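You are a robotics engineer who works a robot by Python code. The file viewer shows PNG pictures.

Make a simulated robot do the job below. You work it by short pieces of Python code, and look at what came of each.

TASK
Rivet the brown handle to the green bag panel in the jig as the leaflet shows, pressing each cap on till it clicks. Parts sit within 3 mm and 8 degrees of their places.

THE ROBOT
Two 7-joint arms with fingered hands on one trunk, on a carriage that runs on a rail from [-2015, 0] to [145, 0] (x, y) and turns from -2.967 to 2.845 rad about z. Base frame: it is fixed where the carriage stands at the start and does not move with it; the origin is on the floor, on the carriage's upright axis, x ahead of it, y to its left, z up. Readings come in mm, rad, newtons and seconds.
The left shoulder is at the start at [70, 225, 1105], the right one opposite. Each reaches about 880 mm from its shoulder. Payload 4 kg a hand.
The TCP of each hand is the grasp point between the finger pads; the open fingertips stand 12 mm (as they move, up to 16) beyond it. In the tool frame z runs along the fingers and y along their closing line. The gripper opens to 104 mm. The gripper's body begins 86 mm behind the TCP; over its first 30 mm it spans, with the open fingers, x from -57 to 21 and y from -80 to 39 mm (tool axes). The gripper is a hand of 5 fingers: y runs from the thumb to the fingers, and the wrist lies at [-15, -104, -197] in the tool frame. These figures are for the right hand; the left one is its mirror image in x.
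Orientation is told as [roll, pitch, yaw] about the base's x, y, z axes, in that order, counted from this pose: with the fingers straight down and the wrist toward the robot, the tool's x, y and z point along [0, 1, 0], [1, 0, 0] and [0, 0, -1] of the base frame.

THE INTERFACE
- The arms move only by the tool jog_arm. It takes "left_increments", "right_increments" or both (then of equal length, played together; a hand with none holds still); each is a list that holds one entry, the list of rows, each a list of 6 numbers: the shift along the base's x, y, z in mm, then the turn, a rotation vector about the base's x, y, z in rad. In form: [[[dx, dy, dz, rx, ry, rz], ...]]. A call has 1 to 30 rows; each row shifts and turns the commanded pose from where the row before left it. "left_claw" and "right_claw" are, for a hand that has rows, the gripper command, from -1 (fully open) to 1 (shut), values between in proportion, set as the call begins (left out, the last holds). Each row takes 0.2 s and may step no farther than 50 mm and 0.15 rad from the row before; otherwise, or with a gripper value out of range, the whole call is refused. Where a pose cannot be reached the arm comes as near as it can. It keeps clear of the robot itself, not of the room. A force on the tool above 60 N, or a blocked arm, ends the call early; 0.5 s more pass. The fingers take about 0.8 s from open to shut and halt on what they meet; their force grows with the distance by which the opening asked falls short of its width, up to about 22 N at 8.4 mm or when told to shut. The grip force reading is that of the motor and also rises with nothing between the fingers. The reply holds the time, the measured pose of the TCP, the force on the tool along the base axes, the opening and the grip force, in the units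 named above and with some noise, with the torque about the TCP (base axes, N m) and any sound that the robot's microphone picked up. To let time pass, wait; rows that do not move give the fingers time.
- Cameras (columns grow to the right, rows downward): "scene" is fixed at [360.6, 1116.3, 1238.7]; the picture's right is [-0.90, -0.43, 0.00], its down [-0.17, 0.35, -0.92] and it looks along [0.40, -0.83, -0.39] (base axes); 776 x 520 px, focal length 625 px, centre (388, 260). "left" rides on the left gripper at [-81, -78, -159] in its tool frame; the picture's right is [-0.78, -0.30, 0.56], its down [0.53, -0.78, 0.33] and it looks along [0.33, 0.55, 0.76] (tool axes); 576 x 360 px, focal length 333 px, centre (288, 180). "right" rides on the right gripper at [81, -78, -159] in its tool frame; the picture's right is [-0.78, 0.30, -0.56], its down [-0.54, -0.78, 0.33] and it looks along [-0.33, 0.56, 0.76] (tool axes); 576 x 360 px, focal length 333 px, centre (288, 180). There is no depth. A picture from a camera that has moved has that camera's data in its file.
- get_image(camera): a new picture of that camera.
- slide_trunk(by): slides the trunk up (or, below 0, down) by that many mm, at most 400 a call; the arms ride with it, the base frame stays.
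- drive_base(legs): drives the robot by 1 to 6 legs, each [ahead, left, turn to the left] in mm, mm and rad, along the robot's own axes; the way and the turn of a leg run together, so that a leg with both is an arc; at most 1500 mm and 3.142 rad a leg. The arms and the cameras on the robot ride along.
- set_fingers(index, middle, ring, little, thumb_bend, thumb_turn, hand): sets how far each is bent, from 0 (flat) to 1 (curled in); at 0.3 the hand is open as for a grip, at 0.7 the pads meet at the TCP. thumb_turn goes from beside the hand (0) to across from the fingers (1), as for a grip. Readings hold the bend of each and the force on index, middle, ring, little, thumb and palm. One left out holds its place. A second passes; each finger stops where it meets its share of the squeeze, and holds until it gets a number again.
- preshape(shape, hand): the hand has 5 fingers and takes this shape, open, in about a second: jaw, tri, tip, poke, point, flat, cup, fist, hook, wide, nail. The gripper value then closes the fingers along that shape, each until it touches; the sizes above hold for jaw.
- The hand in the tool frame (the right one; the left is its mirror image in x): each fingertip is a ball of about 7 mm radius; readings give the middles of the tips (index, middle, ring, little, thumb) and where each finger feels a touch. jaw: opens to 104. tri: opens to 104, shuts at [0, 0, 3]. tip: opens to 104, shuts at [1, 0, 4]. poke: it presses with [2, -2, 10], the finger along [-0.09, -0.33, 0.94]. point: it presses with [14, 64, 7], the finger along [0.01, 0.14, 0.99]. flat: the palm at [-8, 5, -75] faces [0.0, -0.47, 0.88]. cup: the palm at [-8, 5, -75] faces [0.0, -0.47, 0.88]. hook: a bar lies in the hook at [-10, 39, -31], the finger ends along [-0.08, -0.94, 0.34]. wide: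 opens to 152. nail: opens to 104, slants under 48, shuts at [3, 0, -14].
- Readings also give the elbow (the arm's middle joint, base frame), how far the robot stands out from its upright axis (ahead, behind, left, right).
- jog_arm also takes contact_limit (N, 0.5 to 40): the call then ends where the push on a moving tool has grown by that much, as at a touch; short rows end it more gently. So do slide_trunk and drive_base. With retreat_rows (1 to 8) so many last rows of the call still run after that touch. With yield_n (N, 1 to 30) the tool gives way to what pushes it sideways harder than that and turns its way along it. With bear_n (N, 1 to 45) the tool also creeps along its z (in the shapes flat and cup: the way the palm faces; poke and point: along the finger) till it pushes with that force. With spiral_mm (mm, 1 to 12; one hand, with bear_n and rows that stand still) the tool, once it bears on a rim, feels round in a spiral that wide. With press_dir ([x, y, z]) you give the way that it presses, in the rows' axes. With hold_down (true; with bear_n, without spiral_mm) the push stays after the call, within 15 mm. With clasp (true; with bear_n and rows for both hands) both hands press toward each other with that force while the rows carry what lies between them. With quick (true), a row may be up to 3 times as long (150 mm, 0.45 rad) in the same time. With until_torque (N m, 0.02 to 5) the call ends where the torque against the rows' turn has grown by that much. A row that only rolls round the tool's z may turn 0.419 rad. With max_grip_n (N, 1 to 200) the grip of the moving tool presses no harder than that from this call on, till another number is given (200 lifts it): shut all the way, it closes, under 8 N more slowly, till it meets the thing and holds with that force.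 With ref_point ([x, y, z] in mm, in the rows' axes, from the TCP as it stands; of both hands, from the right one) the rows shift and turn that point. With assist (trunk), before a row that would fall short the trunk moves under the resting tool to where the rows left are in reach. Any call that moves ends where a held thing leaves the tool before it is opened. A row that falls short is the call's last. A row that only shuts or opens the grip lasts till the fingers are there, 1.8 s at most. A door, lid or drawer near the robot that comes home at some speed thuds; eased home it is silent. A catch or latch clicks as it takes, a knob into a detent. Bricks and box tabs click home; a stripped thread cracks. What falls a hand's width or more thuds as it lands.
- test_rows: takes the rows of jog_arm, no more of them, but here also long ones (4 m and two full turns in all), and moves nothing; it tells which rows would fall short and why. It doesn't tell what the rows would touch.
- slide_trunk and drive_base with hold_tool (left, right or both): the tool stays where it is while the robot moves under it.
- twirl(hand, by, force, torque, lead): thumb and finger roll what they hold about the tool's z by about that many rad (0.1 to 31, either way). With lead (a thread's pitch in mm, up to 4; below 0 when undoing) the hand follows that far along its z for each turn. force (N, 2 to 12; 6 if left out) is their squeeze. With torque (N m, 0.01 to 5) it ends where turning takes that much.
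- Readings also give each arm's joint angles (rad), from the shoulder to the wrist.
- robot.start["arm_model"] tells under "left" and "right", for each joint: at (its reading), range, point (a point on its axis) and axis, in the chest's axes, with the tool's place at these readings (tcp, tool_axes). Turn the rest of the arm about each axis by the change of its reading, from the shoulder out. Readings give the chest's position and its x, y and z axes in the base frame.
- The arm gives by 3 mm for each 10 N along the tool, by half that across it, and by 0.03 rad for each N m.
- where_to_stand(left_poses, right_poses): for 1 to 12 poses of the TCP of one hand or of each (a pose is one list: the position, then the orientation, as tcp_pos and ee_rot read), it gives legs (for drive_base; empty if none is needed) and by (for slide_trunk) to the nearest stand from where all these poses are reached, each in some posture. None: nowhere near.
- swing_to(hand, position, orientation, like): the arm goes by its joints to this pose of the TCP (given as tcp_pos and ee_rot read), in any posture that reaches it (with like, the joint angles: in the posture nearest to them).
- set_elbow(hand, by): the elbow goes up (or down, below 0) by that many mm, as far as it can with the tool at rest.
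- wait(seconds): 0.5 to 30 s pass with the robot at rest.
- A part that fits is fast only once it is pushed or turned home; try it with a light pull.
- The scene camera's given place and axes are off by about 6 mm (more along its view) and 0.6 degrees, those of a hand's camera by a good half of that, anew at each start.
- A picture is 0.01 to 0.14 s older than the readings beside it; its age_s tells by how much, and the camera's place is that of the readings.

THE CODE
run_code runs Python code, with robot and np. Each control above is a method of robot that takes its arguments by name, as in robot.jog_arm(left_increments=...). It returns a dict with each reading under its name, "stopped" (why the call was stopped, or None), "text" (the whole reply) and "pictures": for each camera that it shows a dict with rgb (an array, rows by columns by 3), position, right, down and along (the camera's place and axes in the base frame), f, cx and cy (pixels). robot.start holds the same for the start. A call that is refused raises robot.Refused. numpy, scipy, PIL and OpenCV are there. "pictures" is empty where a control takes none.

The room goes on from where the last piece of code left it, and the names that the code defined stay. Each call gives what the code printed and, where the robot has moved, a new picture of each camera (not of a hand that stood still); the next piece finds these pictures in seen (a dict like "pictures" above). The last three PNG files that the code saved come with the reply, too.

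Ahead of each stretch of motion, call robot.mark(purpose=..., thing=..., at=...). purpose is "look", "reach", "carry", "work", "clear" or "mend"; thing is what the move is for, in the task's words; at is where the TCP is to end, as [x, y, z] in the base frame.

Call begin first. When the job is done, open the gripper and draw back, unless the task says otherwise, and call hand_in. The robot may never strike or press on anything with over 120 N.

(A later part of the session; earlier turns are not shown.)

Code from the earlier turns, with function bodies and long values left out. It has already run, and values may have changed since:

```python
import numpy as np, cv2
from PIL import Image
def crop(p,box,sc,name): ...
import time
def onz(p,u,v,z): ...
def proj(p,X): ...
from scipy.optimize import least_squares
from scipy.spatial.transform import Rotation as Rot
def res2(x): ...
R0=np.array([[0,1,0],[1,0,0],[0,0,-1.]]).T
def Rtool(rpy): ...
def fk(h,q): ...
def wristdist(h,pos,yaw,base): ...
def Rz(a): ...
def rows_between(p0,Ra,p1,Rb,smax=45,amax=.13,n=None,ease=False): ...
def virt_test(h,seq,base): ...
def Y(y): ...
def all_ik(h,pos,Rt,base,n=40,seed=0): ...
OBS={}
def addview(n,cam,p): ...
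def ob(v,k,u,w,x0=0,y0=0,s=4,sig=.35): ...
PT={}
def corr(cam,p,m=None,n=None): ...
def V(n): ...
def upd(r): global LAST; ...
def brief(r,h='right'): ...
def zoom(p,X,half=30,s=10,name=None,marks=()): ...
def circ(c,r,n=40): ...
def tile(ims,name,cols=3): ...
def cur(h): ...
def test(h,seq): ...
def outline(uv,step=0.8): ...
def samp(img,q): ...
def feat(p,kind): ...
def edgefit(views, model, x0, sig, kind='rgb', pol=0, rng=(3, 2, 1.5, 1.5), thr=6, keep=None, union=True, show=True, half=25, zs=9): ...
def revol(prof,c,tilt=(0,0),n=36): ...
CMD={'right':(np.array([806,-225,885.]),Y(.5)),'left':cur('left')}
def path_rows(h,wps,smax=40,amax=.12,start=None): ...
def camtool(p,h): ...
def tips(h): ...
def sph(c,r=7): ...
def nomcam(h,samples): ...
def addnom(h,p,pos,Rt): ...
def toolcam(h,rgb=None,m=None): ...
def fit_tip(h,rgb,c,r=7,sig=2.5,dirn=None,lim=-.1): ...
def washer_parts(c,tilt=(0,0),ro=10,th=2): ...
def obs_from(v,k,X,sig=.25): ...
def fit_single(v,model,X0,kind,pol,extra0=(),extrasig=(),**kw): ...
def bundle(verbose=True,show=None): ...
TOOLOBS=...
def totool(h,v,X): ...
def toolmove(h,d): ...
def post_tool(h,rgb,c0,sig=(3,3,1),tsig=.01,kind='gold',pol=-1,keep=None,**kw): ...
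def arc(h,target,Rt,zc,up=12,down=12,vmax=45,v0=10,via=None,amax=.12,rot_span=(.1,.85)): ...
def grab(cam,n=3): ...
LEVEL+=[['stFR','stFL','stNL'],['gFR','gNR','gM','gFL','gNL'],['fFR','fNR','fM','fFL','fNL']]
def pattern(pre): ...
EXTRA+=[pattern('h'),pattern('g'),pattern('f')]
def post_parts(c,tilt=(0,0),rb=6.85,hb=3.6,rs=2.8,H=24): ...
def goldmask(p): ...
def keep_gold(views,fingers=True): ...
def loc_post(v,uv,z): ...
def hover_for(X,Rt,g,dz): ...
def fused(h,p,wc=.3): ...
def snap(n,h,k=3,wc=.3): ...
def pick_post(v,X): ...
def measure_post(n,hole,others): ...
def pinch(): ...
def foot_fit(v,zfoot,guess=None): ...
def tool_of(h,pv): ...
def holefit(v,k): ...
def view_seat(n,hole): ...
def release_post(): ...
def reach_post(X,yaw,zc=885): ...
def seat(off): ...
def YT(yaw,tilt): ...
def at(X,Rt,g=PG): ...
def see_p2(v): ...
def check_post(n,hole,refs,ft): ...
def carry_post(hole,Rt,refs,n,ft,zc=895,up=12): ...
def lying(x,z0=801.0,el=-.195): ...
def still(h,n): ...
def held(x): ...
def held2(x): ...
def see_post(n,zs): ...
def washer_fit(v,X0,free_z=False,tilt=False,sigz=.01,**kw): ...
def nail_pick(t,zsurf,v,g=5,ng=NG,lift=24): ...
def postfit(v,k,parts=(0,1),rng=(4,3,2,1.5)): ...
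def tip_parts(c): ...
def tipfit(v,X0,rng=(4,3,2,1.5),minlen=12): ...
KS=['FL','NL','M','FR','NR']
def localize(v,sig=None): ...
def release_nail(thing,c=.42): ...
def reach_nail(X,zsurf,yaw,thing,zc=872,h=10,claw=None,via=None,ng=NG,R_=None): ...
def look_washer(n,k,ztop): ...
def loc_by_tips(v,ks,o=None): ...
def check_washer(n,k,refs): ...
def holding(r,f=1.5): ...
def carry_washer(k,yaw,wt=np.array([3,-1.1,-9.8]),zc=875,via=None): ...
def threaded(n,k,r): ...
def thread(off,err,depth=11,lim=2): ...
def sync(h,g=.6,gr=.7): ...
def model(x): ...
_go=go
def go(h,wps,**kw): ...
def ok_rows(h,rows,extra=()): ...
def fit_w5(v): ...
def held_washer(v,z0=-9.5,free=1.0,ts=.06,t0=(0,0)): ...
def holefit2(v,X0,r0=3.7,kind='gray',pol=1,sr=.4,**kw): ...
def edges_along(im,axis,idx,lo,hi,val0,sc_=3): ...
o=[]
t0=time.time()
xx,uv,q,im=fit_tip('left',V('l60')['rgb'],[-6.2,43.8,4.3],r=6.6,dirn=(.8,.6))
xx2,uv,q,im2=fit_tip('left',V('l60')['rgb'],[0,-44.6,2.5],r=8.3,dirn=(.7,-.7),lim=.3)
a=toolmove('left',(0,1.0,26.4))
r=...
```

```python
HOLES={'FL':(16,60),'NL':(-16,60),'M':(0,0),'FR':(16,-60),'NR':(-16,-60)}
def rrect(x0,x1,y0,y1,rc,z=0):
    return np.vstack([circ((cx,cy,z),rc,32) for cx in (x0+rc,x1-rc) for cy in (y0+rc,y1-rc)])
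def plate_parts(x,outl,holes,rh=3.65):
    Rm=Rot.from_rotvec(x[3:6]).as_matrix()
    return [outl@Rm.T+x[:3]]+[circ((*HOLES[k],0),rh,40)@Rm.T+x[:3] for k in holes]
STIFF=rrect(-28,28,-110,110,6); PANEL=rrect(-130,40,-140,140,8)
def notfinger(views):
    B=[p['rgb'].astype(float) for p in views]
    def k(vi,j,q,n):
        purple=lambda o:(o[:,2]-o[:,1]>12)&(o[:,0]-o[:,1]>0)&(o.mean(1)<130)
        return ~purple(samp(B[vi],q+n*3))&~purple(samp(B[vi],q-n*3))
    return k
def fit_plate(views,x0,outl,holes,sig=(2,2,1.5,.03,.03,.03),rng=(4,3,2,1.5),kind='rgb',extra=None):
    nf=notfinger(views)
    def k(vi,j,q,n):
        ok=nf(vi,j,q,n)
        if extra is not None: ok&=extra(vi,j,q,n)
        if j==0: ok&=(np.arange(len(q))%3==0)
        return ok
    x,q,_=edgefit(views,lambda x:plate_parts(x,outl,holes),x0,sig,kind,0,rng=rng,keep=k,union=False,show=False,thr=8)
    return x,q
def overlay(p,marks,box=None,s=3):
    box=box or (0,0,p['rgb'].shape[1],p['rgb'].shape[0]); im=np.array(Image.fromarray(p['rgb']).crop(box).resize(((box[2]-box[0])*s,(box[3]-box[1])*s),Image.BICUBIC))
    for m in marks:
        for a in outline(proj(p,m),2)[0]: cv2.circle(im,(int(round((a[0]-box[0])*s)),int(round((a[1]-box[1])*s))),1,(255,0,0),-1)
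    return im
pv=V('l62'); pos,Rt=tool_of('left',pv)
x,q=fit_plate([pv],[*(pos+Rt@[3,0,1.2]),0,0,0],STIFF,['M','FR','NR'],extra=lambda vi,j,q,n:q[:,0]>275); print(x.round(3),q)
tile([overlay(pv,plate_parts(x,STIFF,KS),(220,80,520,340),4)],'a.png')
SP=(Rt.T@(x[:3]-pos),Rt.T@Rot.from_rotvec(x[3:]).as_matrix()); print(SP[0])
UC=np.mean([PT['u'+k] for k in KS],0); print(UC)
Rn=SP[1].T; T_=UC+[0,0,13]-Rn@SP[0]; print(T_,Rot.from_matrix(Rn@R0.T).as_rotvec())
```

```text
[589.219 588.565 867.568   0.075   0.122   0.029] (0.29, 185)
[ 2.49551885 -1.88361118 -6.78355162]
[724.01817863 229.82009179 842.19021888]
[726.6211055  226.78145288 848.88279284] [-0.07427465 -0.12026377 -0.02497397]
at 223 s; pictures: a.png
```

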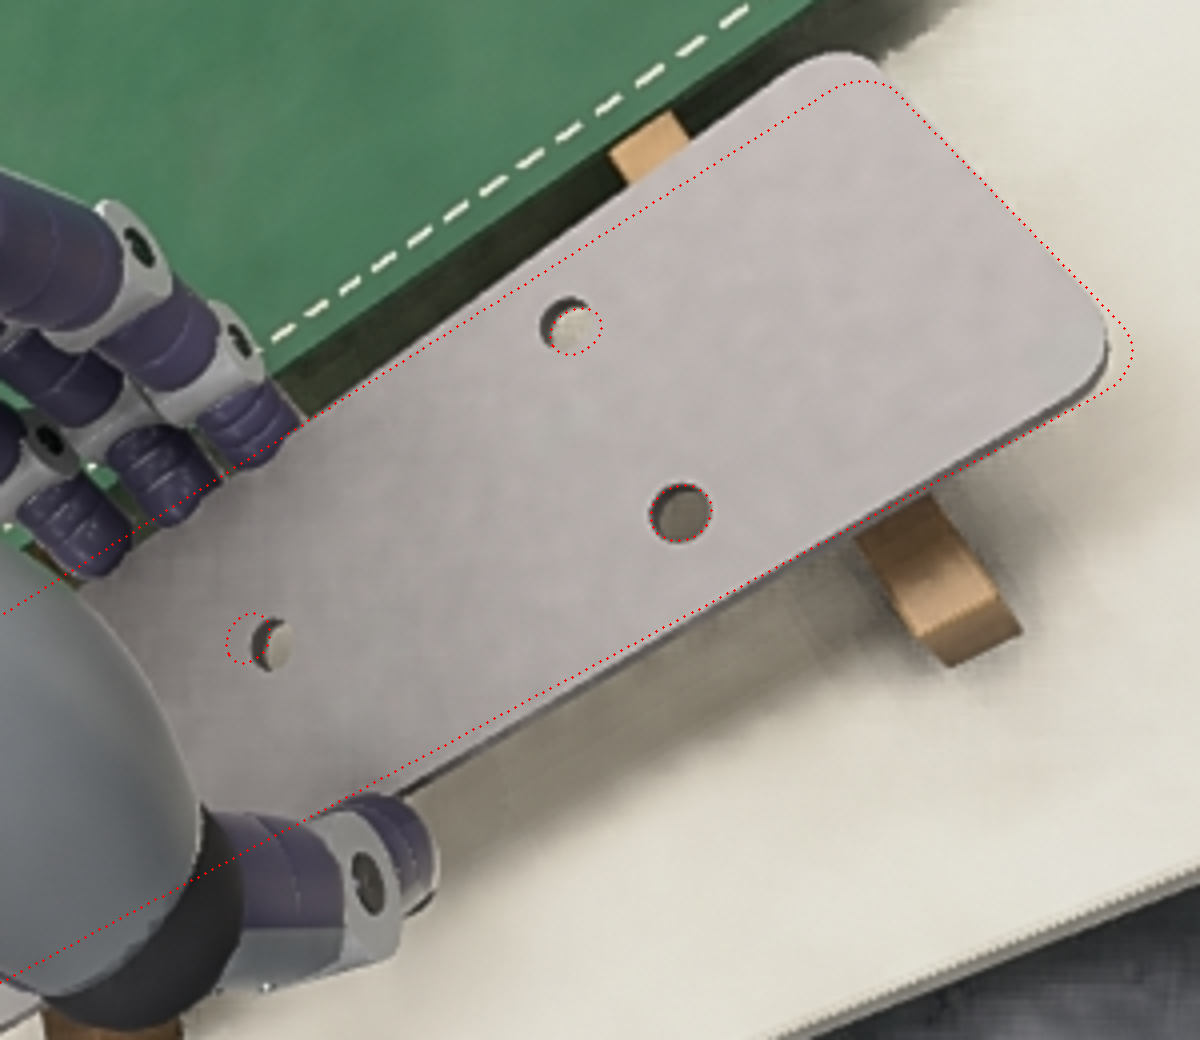

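```python
import inspect
print(cur('left'), cur('right'))
```

```text
(array([591.7, 586. , 860.7]), array([[-0.00499797,  0.999987  , -0.00100999],
       [ 0.99998551,  0.00499998,  0.00199497],
       [ 0.002     , -0.001     , -0.9999975 ]])) (array([712.8,  10.9, 903.8]), array([[-0.91153437,  0.41122368, -0.00041122],
       [ 0.41122389,  0.91153392, -0.00091153],
       [ 0.        , -0.001     , -0.9999995 ]]))
at 223 s; pictures: none, as the robot has not moved
```

```python
p=V('l62'); Image.fromarray(p['rgb']).resize((1152,720),Image.BICUBIC).save('a.png')
Image.fromarray(V('s62')['rgb']).resize((1164,780),Image.BICUBIC).save('b.png')
print(HOLES, STIFF.min(0),STIFF.max(0), UC)
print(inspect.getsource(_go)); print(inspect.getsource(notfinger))
for n,uv in dict(M=(289.5,241),FR=(362,161),NR=(390,208)).items():
    for z in (857,859.5,862): print(n,z,onz(p,uv,z).round(1))
```

```text
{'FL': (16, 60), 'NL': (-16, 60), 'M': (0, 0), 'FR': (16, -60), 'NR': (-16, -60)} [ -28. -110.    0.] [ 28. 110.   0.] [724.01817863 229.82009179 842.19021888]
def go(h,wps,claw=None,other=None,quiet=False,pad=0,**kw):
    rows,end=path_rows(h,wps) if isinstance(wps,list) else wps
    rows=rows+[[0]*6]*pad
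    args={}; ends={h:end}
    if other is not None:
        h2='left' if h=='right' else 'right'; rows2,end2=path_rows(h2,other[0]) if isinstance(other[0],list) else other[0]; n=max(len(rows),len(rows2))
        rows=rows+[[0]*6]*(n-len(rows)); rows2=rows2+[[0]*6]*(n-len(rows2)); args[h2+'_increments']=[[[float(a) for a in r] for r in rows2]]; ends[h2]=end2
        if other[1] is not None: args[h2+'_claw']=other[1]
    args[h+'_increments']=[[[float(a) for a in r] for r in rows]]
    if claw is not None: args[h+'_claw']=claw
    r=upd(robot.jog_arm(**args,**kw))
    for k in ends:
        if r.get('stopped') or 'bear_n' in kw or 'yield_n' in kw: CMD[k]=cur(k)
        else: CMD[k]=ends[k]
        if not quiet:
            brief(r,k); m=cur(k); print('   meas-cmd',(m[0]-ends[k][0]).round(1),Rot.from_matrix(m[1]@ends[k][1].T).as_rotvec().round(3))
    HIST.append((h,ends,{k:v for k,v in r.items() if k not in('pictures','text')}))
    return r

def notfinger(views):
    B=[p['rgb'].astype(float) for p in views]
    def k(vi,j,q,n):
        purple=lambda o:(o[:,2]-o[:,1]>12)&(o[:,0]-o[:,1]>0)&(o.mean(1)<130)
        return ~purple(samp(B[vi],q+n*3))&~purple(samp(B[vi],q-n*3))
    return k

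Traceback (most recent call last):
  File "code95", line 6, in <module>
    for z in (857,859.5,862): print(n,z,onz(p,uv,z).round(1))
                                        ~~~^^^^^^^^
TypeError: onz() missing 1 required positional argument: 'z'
at 223 s; pictures: a.png, b.png
```

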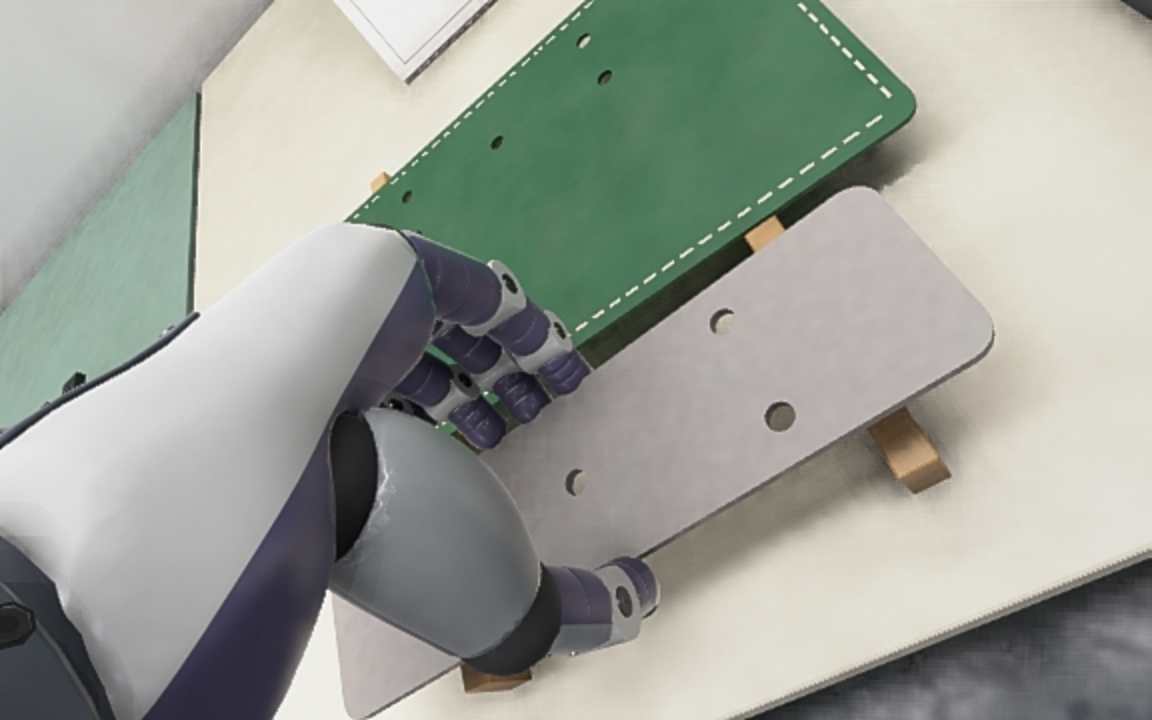

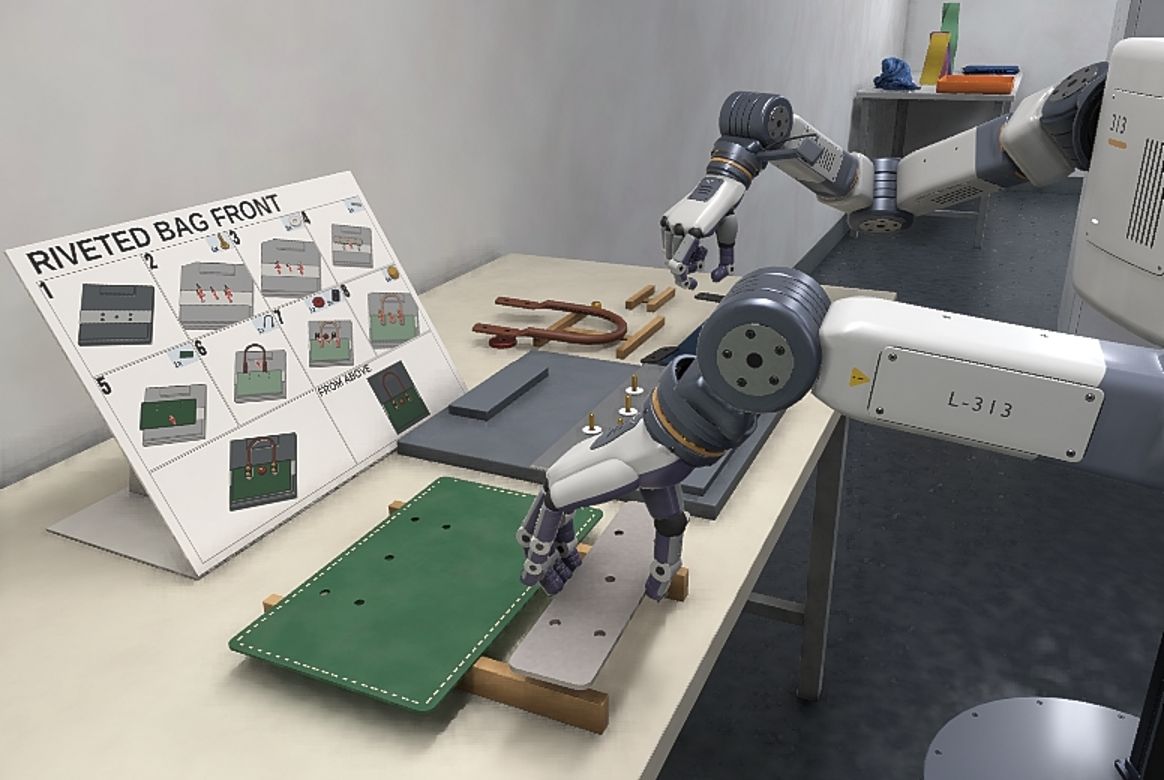

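```python
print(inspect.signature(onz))
p=V('l62')
tile([zoom(p,uv,16,14) for uv in [(289,241),(362,161),(390,208),(430,95),(492,166),(172,352)]],'a.png',3)
for n,uv in dict(M=(289.5,241),FR=(362,161),NR=(390,208)).items():
    for z in (857,859.5,862): print(n,z,onz(p,*uv,z).round(1))
```

```text
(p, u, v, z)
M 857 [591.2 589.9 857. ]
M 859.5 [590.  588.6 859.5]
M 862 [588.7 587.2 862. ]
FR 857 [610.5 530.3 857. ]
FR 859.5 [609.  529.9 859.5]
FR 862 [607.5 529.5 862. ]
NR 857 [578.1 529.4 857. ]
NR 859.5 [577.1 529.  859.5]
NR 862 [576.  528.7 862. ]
at 223 s; pictures: a.png
```

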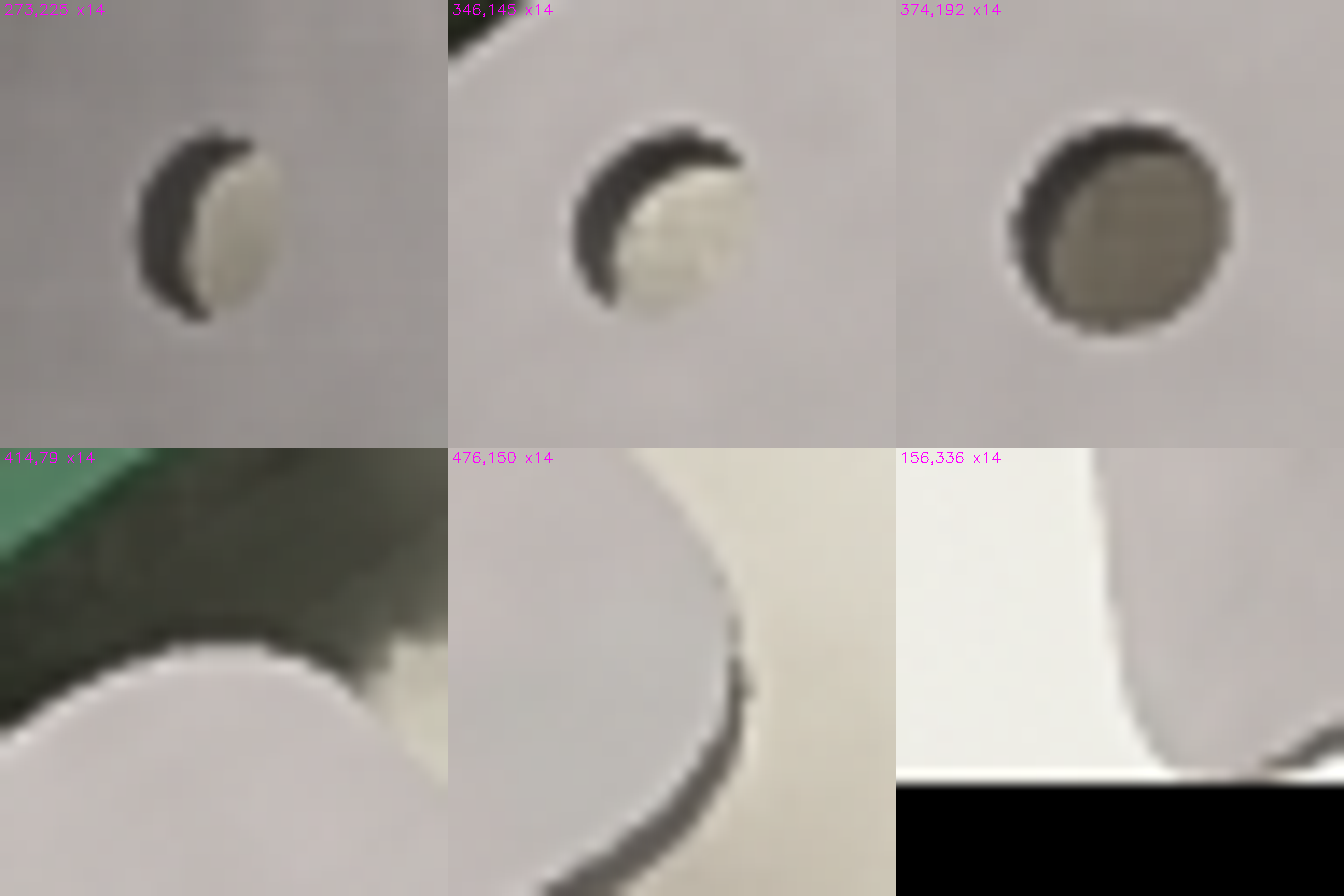

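```python
def edge_pts(p,A,B,n=12,rng=3,kind='gray',pol=0):
    # subpixel edge points near the projected segment A-B (3D); pol: sign of change along the left-hand normal in the picture
    f=feat(p,kind); a,b=proj(p,np.array(A,float)),proj(p,np.array(B,float)); d=(b-a)/np.linalg.norm(b-a); nn=np.array([d[1],-d[0]])
    out=[]
    for t in np.linspace(0,1,n):
        q=a+(b-a)*t; ts=np.arange(-rng,rng+.01,.1); Q=q+nn*ts[:,None]
        if Q.min()<2 or Q[:,0].max()>f.shape[1]-3 or Q[:,1].max()>f.shape[0]-3: continue
        g=sum((samp(f,Q+nn*.4+d*k)-samp(f,Q-nn*.4+d*k))/.8 for k in(-1,0,1))/3
        g=np.linalg.norm(g,axis=-1) if pol==0 else pol*g.mean(-1)
        i=g.argmax()
        if 0<i<len(ts)-1 and g[i]>4: out.append(q+nn*ts[i])
    return np.array(out)
def PP(x,pts): return np.array(pts,float)@Rot.from_rotvec(x[3:6]).as_matrix().T+x[:3]
def linedist(p,A,B,uv):
    a,b=proj(p,A),proj(p,B); d=(b-a)/np.linalg.norm(b-a); return (uv-a)@np.array([d[1],-d[0]])
p=V('l62'); x0=np.array([589.5,588.8,859.5,0,0,0.])
H={'M':(287.9,241.2),'FR':(361.5,161.0),'NR':(390.1,208.2)}
segs=[((28,-35,0),(28,-95,0),0),((18,-110,0),(-18,-110,0),0),((-28,-95,0),(-28,-10,0),1),((-16,110,0),(16,110,0),0)]
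def fit(x0,E):
    f=lambda x:np.concatenate([(proj(p,PP(x,(*HOLES[k],0)))-uv)/.3 for k,uv in H.items()]+[linedist(p,PP(x,s[0]),PP(x,s[1]),e)/.6 for s,e in zip(segs,E) if len(e)]+[(x-x0)/[5,5,3,.05,.05,.05]])
    s=least_squares(f,x0,loss='soft_l1'); return s.x,s.fun
x,_=fit(x0,[]); print(x.round(3),_.round(1))
for it in range(2):
    E=[edge_pts(p,PP(x,s[0]),PP(x,s[1]),6,3,'gray' if s[2] else 'rgb',-s[2]*1) for s in segs]
    x,res=fit(x0,E); print(x.round(3),[len(e) for e in E],res.round(1))
im=overlay(p,plate_parts(x,STIFF,['M','FR','NR']),(150,80,510,360),3)
for e in E:
    for a in e: cv2.circle(im,(int((a[0]-150)*3),int((a[1]-80)*3)),3,(0,0,255),1)
Image.fromarray(im).save('a.png')
Image.fromarray(overlay(V('s62'),plate_parts(x,STIFF,list(HOLES)),(320,320,480,480),6)).save('b.png')
XS=x.copy()
```

```text
[590.15  589.344 859.972  -0.016   0.004   0.036] [-0.  -0.  -0.   0.   0.   0.   0.1  0.1  0.2 -0.3  0.1  0.7]
[590.21  589.35  859.85   -0.021  -0.006   0.035] [6, 6, 6, 5] [ 0.3 -0.2 -0.7 -0.7 -0.2  0.2  0.3  0.4  0.3  0.4  0.1  0.2 -0.1 -0.  -0.3 -0.   0.   0.1  0.   0.   0.  -0.  -0.  -0.2  0.3  0.1 -0.  -0.3 -0.3  0.1  0.1
  0.1 -0.4 -0.1  0.7]
[590.218 589.348 859.842  -0.022  -0.006   0.035] [6, 6, 6, 5] [ 0.3 -0.2 -0.7 -0.7 -0.2  0.3  0.2  0.3  0.3  0.4  0.   0.2  0.3 -0.2 -0.4 -0.  -0.   0.   0.1 -0.1 -0.  -0.  -0.  -0.2  0.3  0.1 -0.1 -0.2 -0.2  0.1  0.1
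  0.1 -0.4 -0.1  0.7]
at 223 s; pictures: a.png, b.png
```

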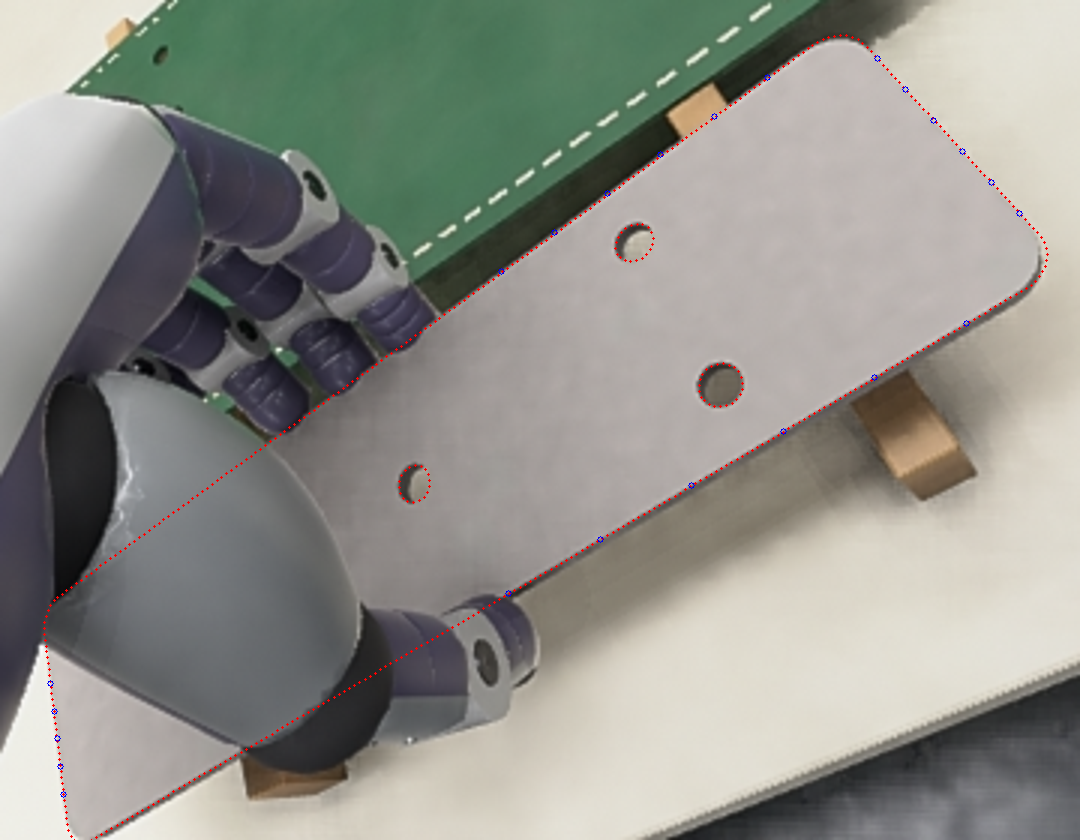

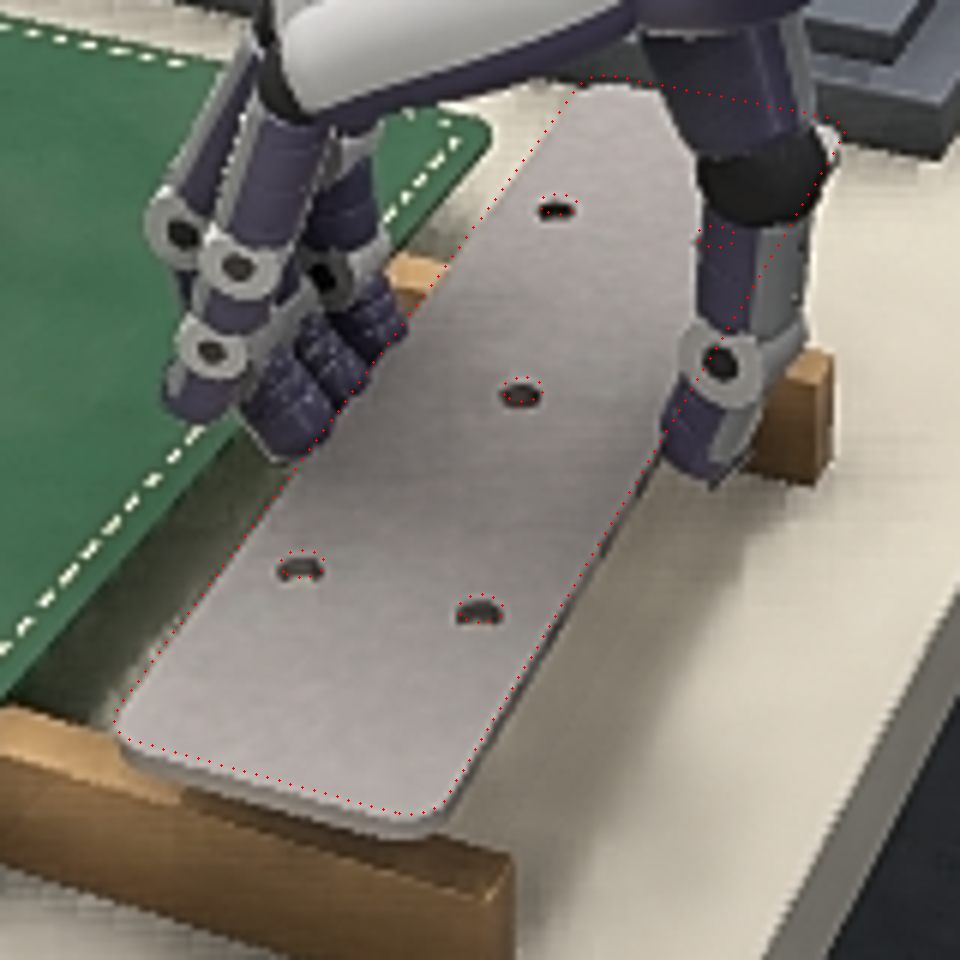

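```python
pt,Rt=tool_of('left',V('l62')); print(pt.round(1), Rot.from_matrix(Rt@cur('left')[1].T).as_rotvec().round(4))
XS[2]-=.4
Rs=Rot.from_rotvec(XS[3:6]).as_matrix(); T_=Rt.T@(XS[:3]-pt); Rrel=Rt.T@Rs
Rgoal=Rz(-.001)@Rrel.T; pgoal=np.array([724.0,229.8,854.0])-Rgoal@T_
print(T_.round(1),pgoal.round(1),Rot.from_matrix(Rgoal@CMD['left'][1].T).as_rotvec().round(3))
rows,end=arc('left',pgoal,Rgoal,885,up=5,down=14,vmax=40,v0=8)
print(len(rows))
if ok_rows('left',rows,[[0,0,-12,0,0,0]]*2):
    robot.mark(purpose='carry',thing='stiffener strip',at=[724,227,835])
    r=go('left',(rows,end),pad=1)
    print(r['text'][-900:])
    snap('l63','left'); snap('r63','right'); addview('s63','scene',grab('scene',4))
```

```text
[591.1 586.1 860.8] [-0.0006  0.0002 -0.0011]
[ 3.3 -0.9  1.3] [724.8 226.5 855.3] [ 0.023  0.007 -0.032]
15
t 226.5 left pos [725.3, 227.5, 854.4] rot [0.021, 0.003, -0.036] F [-0.2, 0.5, -1.2] T [0.04, -0.04, -0.04] w 50.5 ff [5.7, 3.5, 1.7, 0.0, 11.1, 0.0]
   > left_touch: [[-6.7, 28.3, 4.9], [10.3, 28.4, 4.1], [27.9, 27.0, 2.2], -, [0.1, -28.0, 2.6]]
   > left joints allow a turn about the tool's z of: [1.745, -2.094]
   meas-cmd [ 0.5  1.  -0.9] [-0.002 -0.004 -0.004]
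21, -1.243, 1.536, 0.792, -1.272, 0.71]
left_elbow: [373.5, 438.4, 1000.5]
right_tcp_pos: [712.8, 11.0, 904.0]
right_ee_rot: [0.0, -0.001, 1.147]
right_force: [-0.2, -0.1, 0.4]
right_torque: [0.0, 0.01, 0.01]
right_width: 30.8
right_grasp_force: 0.1
right_shape: nail
right_bend: [0.7, 0.93, 0.95, 0.96, 0.5, 1.0]
right_finger forces: [0.1, 0.0, 0.1, 0.0, 0.0, 0.1]
right_fingertips: [[1.1, 23.2, -13.1], [-9.3, -4.0, -46.8], [-24.9, -6.7, -56.2], [-36.1, -7.9, -61.9], [2.5, -23.4, -16.3]]
right_joint angles: [0.81, 0.897, -0.607, 1.977, 1.23, -1.375, 0.031]
right_elbow: [556.0, -352.3, 969.0]
left joints allow a turn about the tool's z of: [1.745, -2.094]
trunk travel left (down, up): [-604.0, 336.0]
robot x, y, heading: [143.1, 4.9, 0.4]
stands out: [693.0, 2243.0, 1038.0, 565.0]
chest position: [145.5, 0.1, 1108.5]
chest axes: [[0.922, 0.3872, 0.0], [-0.3872, 0.922, 0.0], [0.0, 0.0, 1.0]]
at 227 s; pictures: scene, left
```

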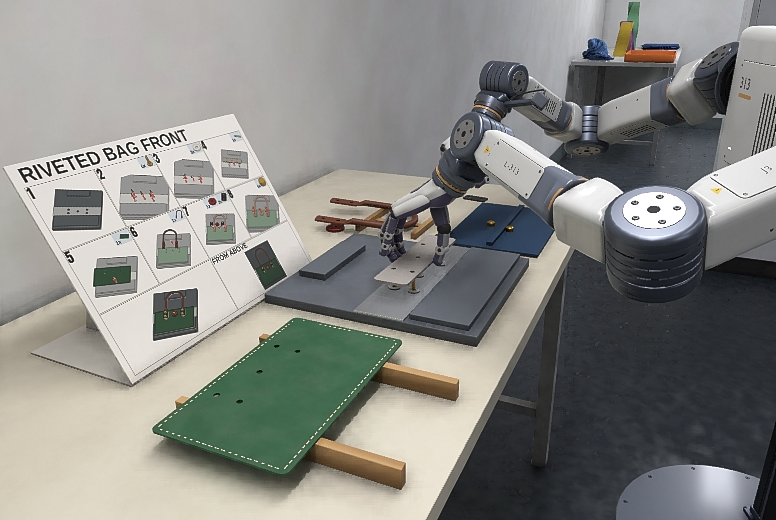

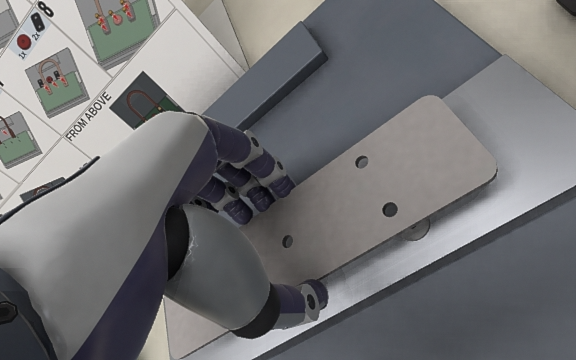

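```python
pl=V('l63'); pt,Rt=tool_of('left',pl); Xc=pt+Rt@T_; xs=np.r_[Xc,Rot.from_matrix(Rt@Rrel).as_rotvec()]; print(xs.round(3))
posts=[circ(PT['u'+k]-[0,0,1.5],2.8,16) for k in HOLES]+[circ((*PT['u'+k][:2],824),8,30) for k in HOLES]
Image.fromarray(overlay(V('r63'),plate_parts(xs,STIFF,list(HOLES))+posts,None,2)).save('a.png')
Image.fromarray(overlay(V('s63'),plate_parts(xs,STIFF,list(HOLES))+posts,(360,225,470,305),10)).save('b.png')
Image.fromarray(overlay(pl,plate_parts(xs,STIFF,list(HOLES))+posts,(150,80,510,360),3)).save('c.png')
```

```text
[724.61  230.483 853.099  -0.001  -0.003  -0.004]
at 227 s; pictures: a.png, b.png, c.png
```

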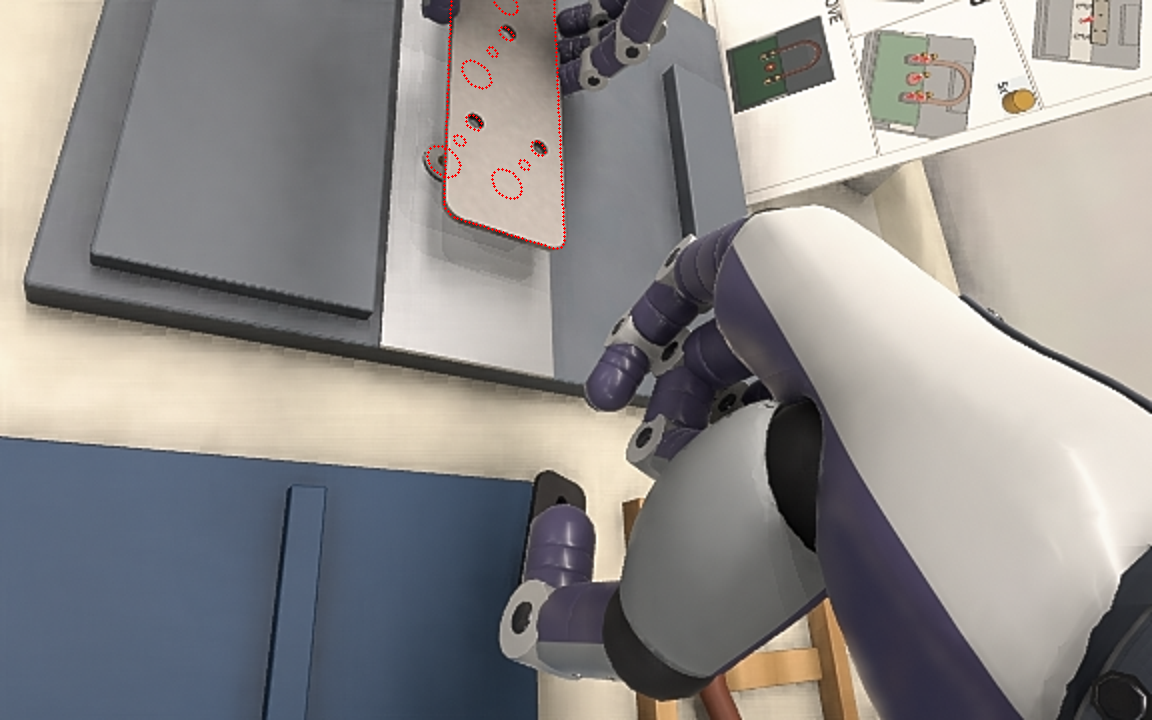

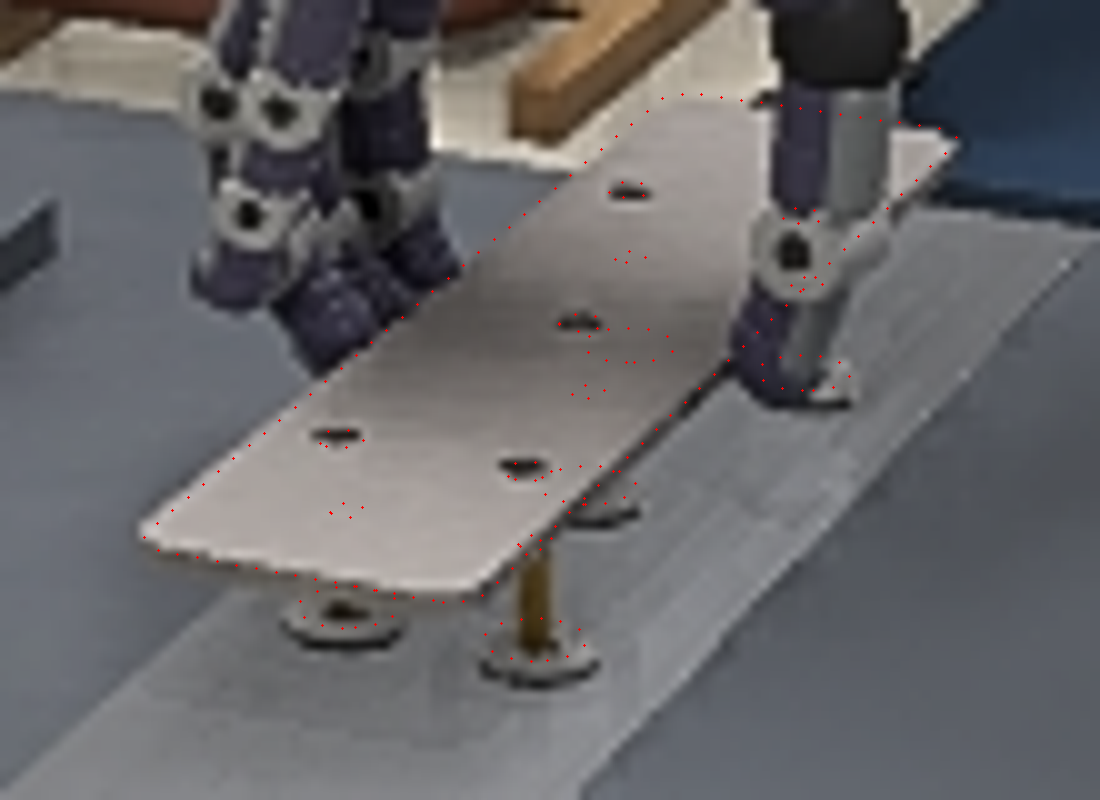

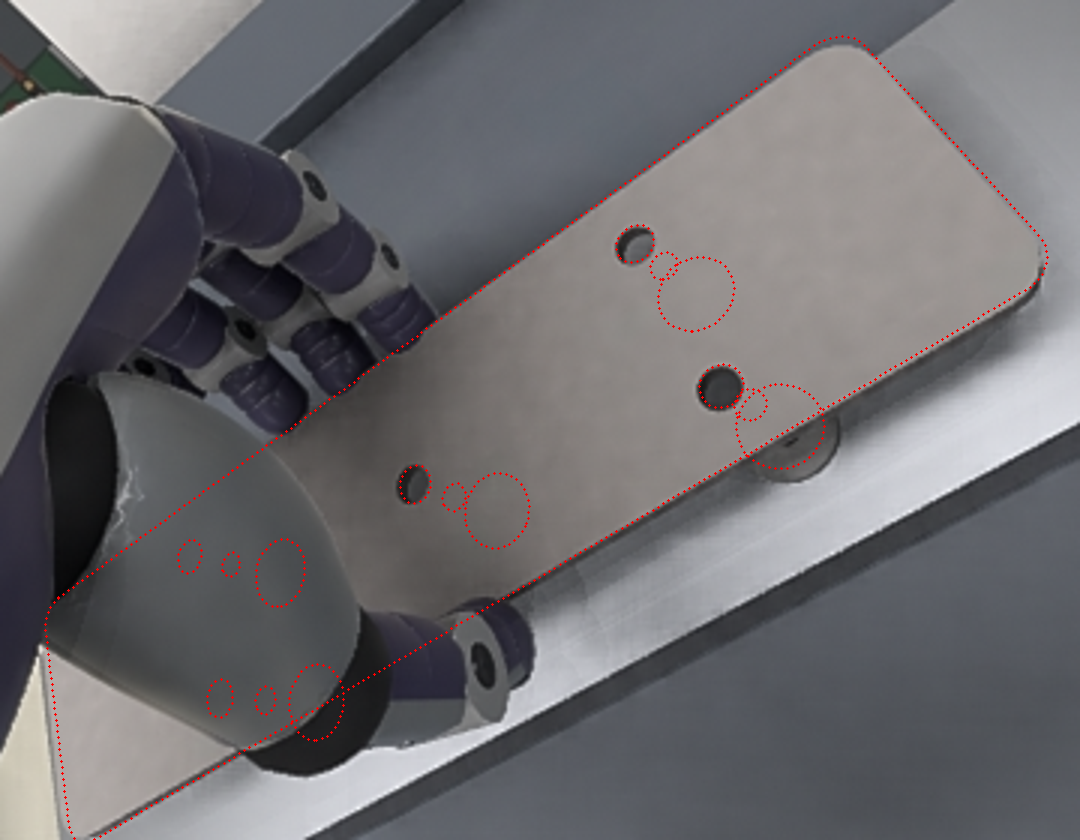

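```python
print({k:np.round(v,1).tolist() for k,v in PT.items()})
ks=[k for k in PT]
def lab(p,s=2):
    im=np.array(Image.fromarray(p['rgb']).resize((p['rgb'].shape[1]*s,p['rgb'].shape[0]*s),Image.BICUBIC))
    for k in PT:
        if (PT[k]-p['position'])@p['along']<20: continue
        a=proj(p,PT[k])*s
        if 0<a[0]<im.shape[1] and 0<a[1]<im.shape[0]: cv2.circle(im,(int(a[0]),int(a[1])),2,(255,0,0),-1); cv2.putText(im,k,(int(a[0])+4,int(a[1])),0,.4,(255,0,255),1)
    return im
Image.fromarray(lab(V('l63'))).save('a.png'); Image.fromarray(lab(V('r63'))).save('b.png')
```

```text
{'W1': [716.8, -156.2, 811.4], 'W2': [722.1, -309.7, 802.7], 'W3': [844.2, -347.9, 802.6], 'W4': [956.9, -218.0, 802.6], 'bFR': [907.6, 155.0, 828.9], 'bNL': [860.0, 304.5, 829.0], 'bNR': [860.1, 155.5, 829.2], 'hFL': [740.0, 290.1, 820.8], 'hFR': [739.9, 170.1, 821.1], 'hM': [723.9, 230.1, 821.0], 'hNL': [708.0, 290.1, 820.9], 'hNR': [707.9, 170.1, 821.1], 'hdL1': [1014.4, 45.3, 826.7], 'hdL2': [983.6, 37.2, 824.3], 'jFL': [923.3, 383.8, 816.4], 'jFR': [923.5, 76.4, 816.1], 'jNL': [574.6, 384.5, 816.1], 'jNR': [574.0, 76.3, 816.2], 'mFR': [759.7, -249.2, 806.5], 'mNL': [570.0, 29.4, 806.3], 'mNR': [570.1, -249.1, 806.5], 'sNL': [589.4, 374.3, 826.0], 'sNR': [589.1, 86.5, 826.2], 'stFR': [765.0, 76.5, 819.4], 'tF': [1245.7, -440.6, 798.2], 'tN': [526.2, -441.5, 798.2], 'tab1a': [773.7, 21.0, 809.2], 'tab1b': [765.9, -10.5, 812.6], 'hdR1': [1044.7, -71.0, 829.6], 'hdR2': [1014.3, -78.7, 826.5], 'rl1': [823.9, -135.2, 815.0], 'rl2': [950.0, -134.9, 813.7], 'rl3': [897.7, -185.6, 814.4], 'rl4': [862.5, -185.3, 812.9], 'P4': [805.0, -226.4, 800.7], 'fFL': [608.3, 650.2, 829.3], 'fFR': [608.2, 530.2, 829.3], 'fM': [592.3, 590.2, 829.2], 'fNL': [576.3, 650.3, 829.2], 'fNR': [576.2, 530.2, 829.3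], 'gFL': [800.3, 650.1, 827.7], 'gFR': [800.3, 530.1, 827.8], 'gM': [784.3, 590.1, 827.7], 'gNL': [768.3, 650.2, 827.7], 'gNR': [768.3, 530.1, 827.8], 'sFL': [678.6, 374.1, 826.4], 'stFL': [764.5, 384.5, 819.5], 'stNL': [685.3, 384.6, 819.4], 'P5': [874.6, -332.2, 815.0], 'P3': [680.7, -205.3, 810.0], 'P1': [563.2, 150.2, 801.2], 'tFL': [740.2, 290.0, 842.5], 'tNL': [708.7, 289.6, 842.4], 'tM': [724.2, 230.4, 842.4], 'tFR': [739.9, 170.2, 842.3], 'tNR': [707.7, 170.3, 842.5], 'uFL': [740.2, 289.9, 842.3], 'uNL': [708.1, 289.5, 842.2], 'uM': [723.7, 229.8, 842.2], 'uFR': [740.3, 169.9, 842.1], 'uNR': [707.8, 169.9, 842.1]}
at 227 s; pictures: a.png, b.png
```

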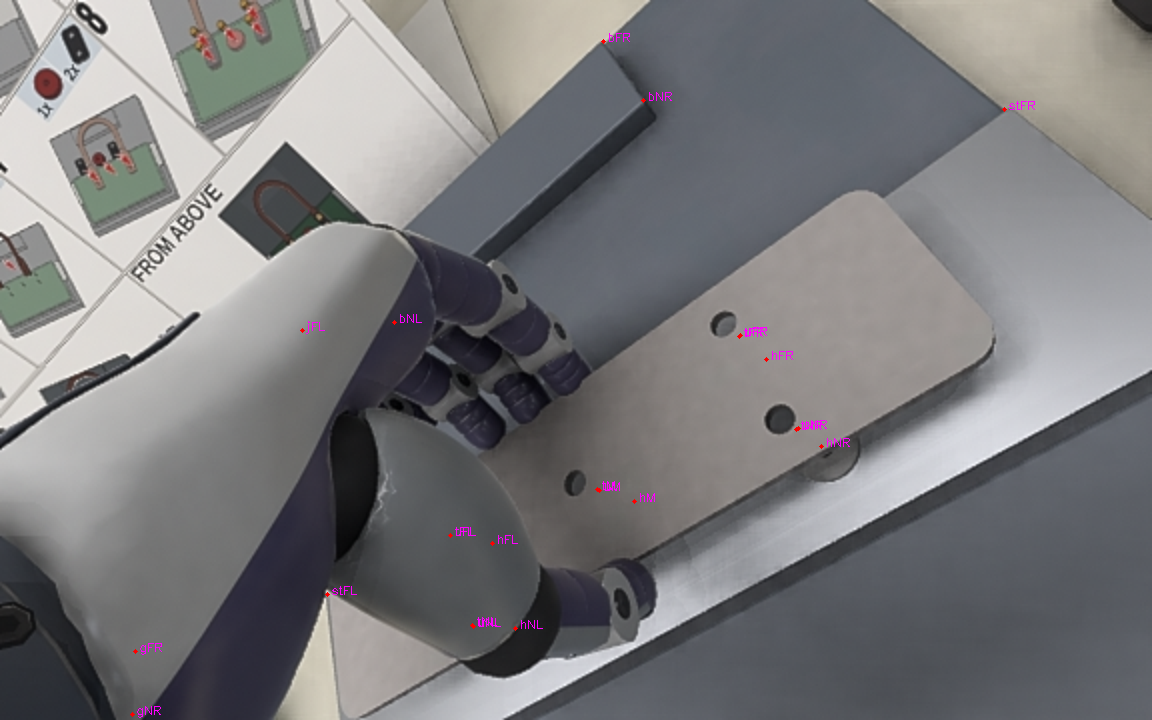

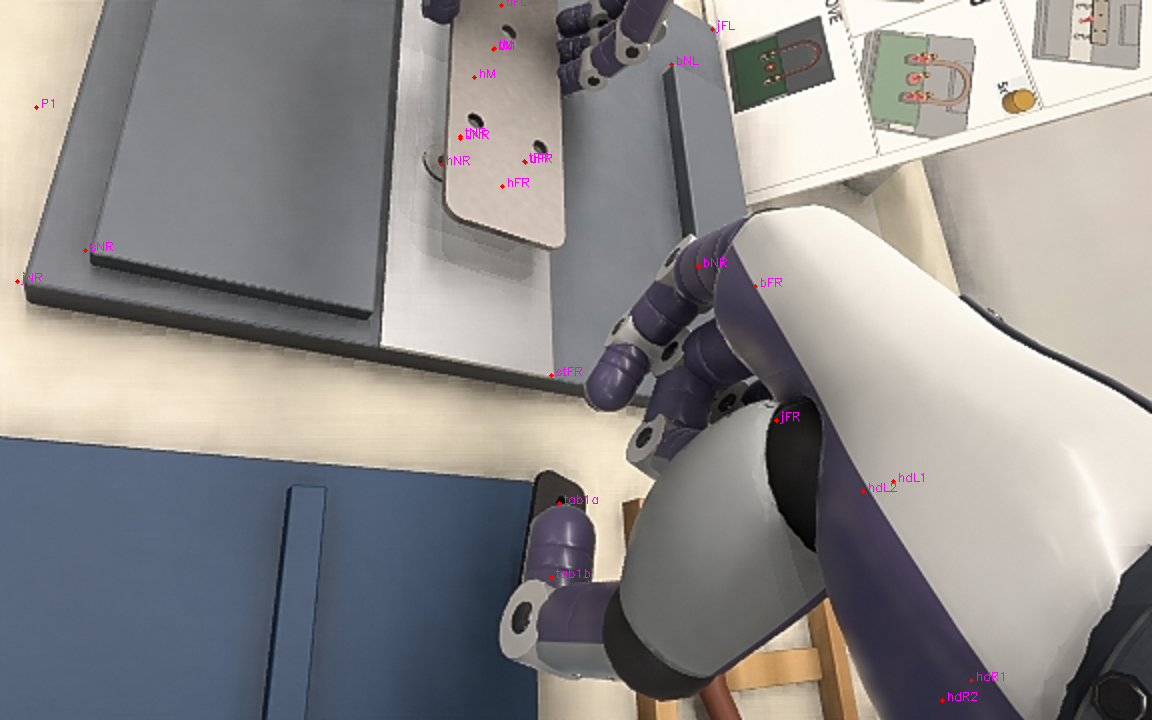

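```python
pl,pr,ps=V('l63'),V('r63'),V('s63')
tile([zoom(pl,(405,220),26,12,marks=[circ((707.9,170.1,821),10,60),circ((707.9,170.1,821),3.5,20)]),zoom(pr,(228,72),26,12,marks=[circ((707.9,170.1,821),10,60),circ((707.9,170.1,821),3.5,20)])],'a.png',2)
tile([zoom(pl,(375,185),34,9),zoom(pr,(255,45),40,8)],'b.png',2)
```

```text
at 227 s; pictures: a.png, b.png
```

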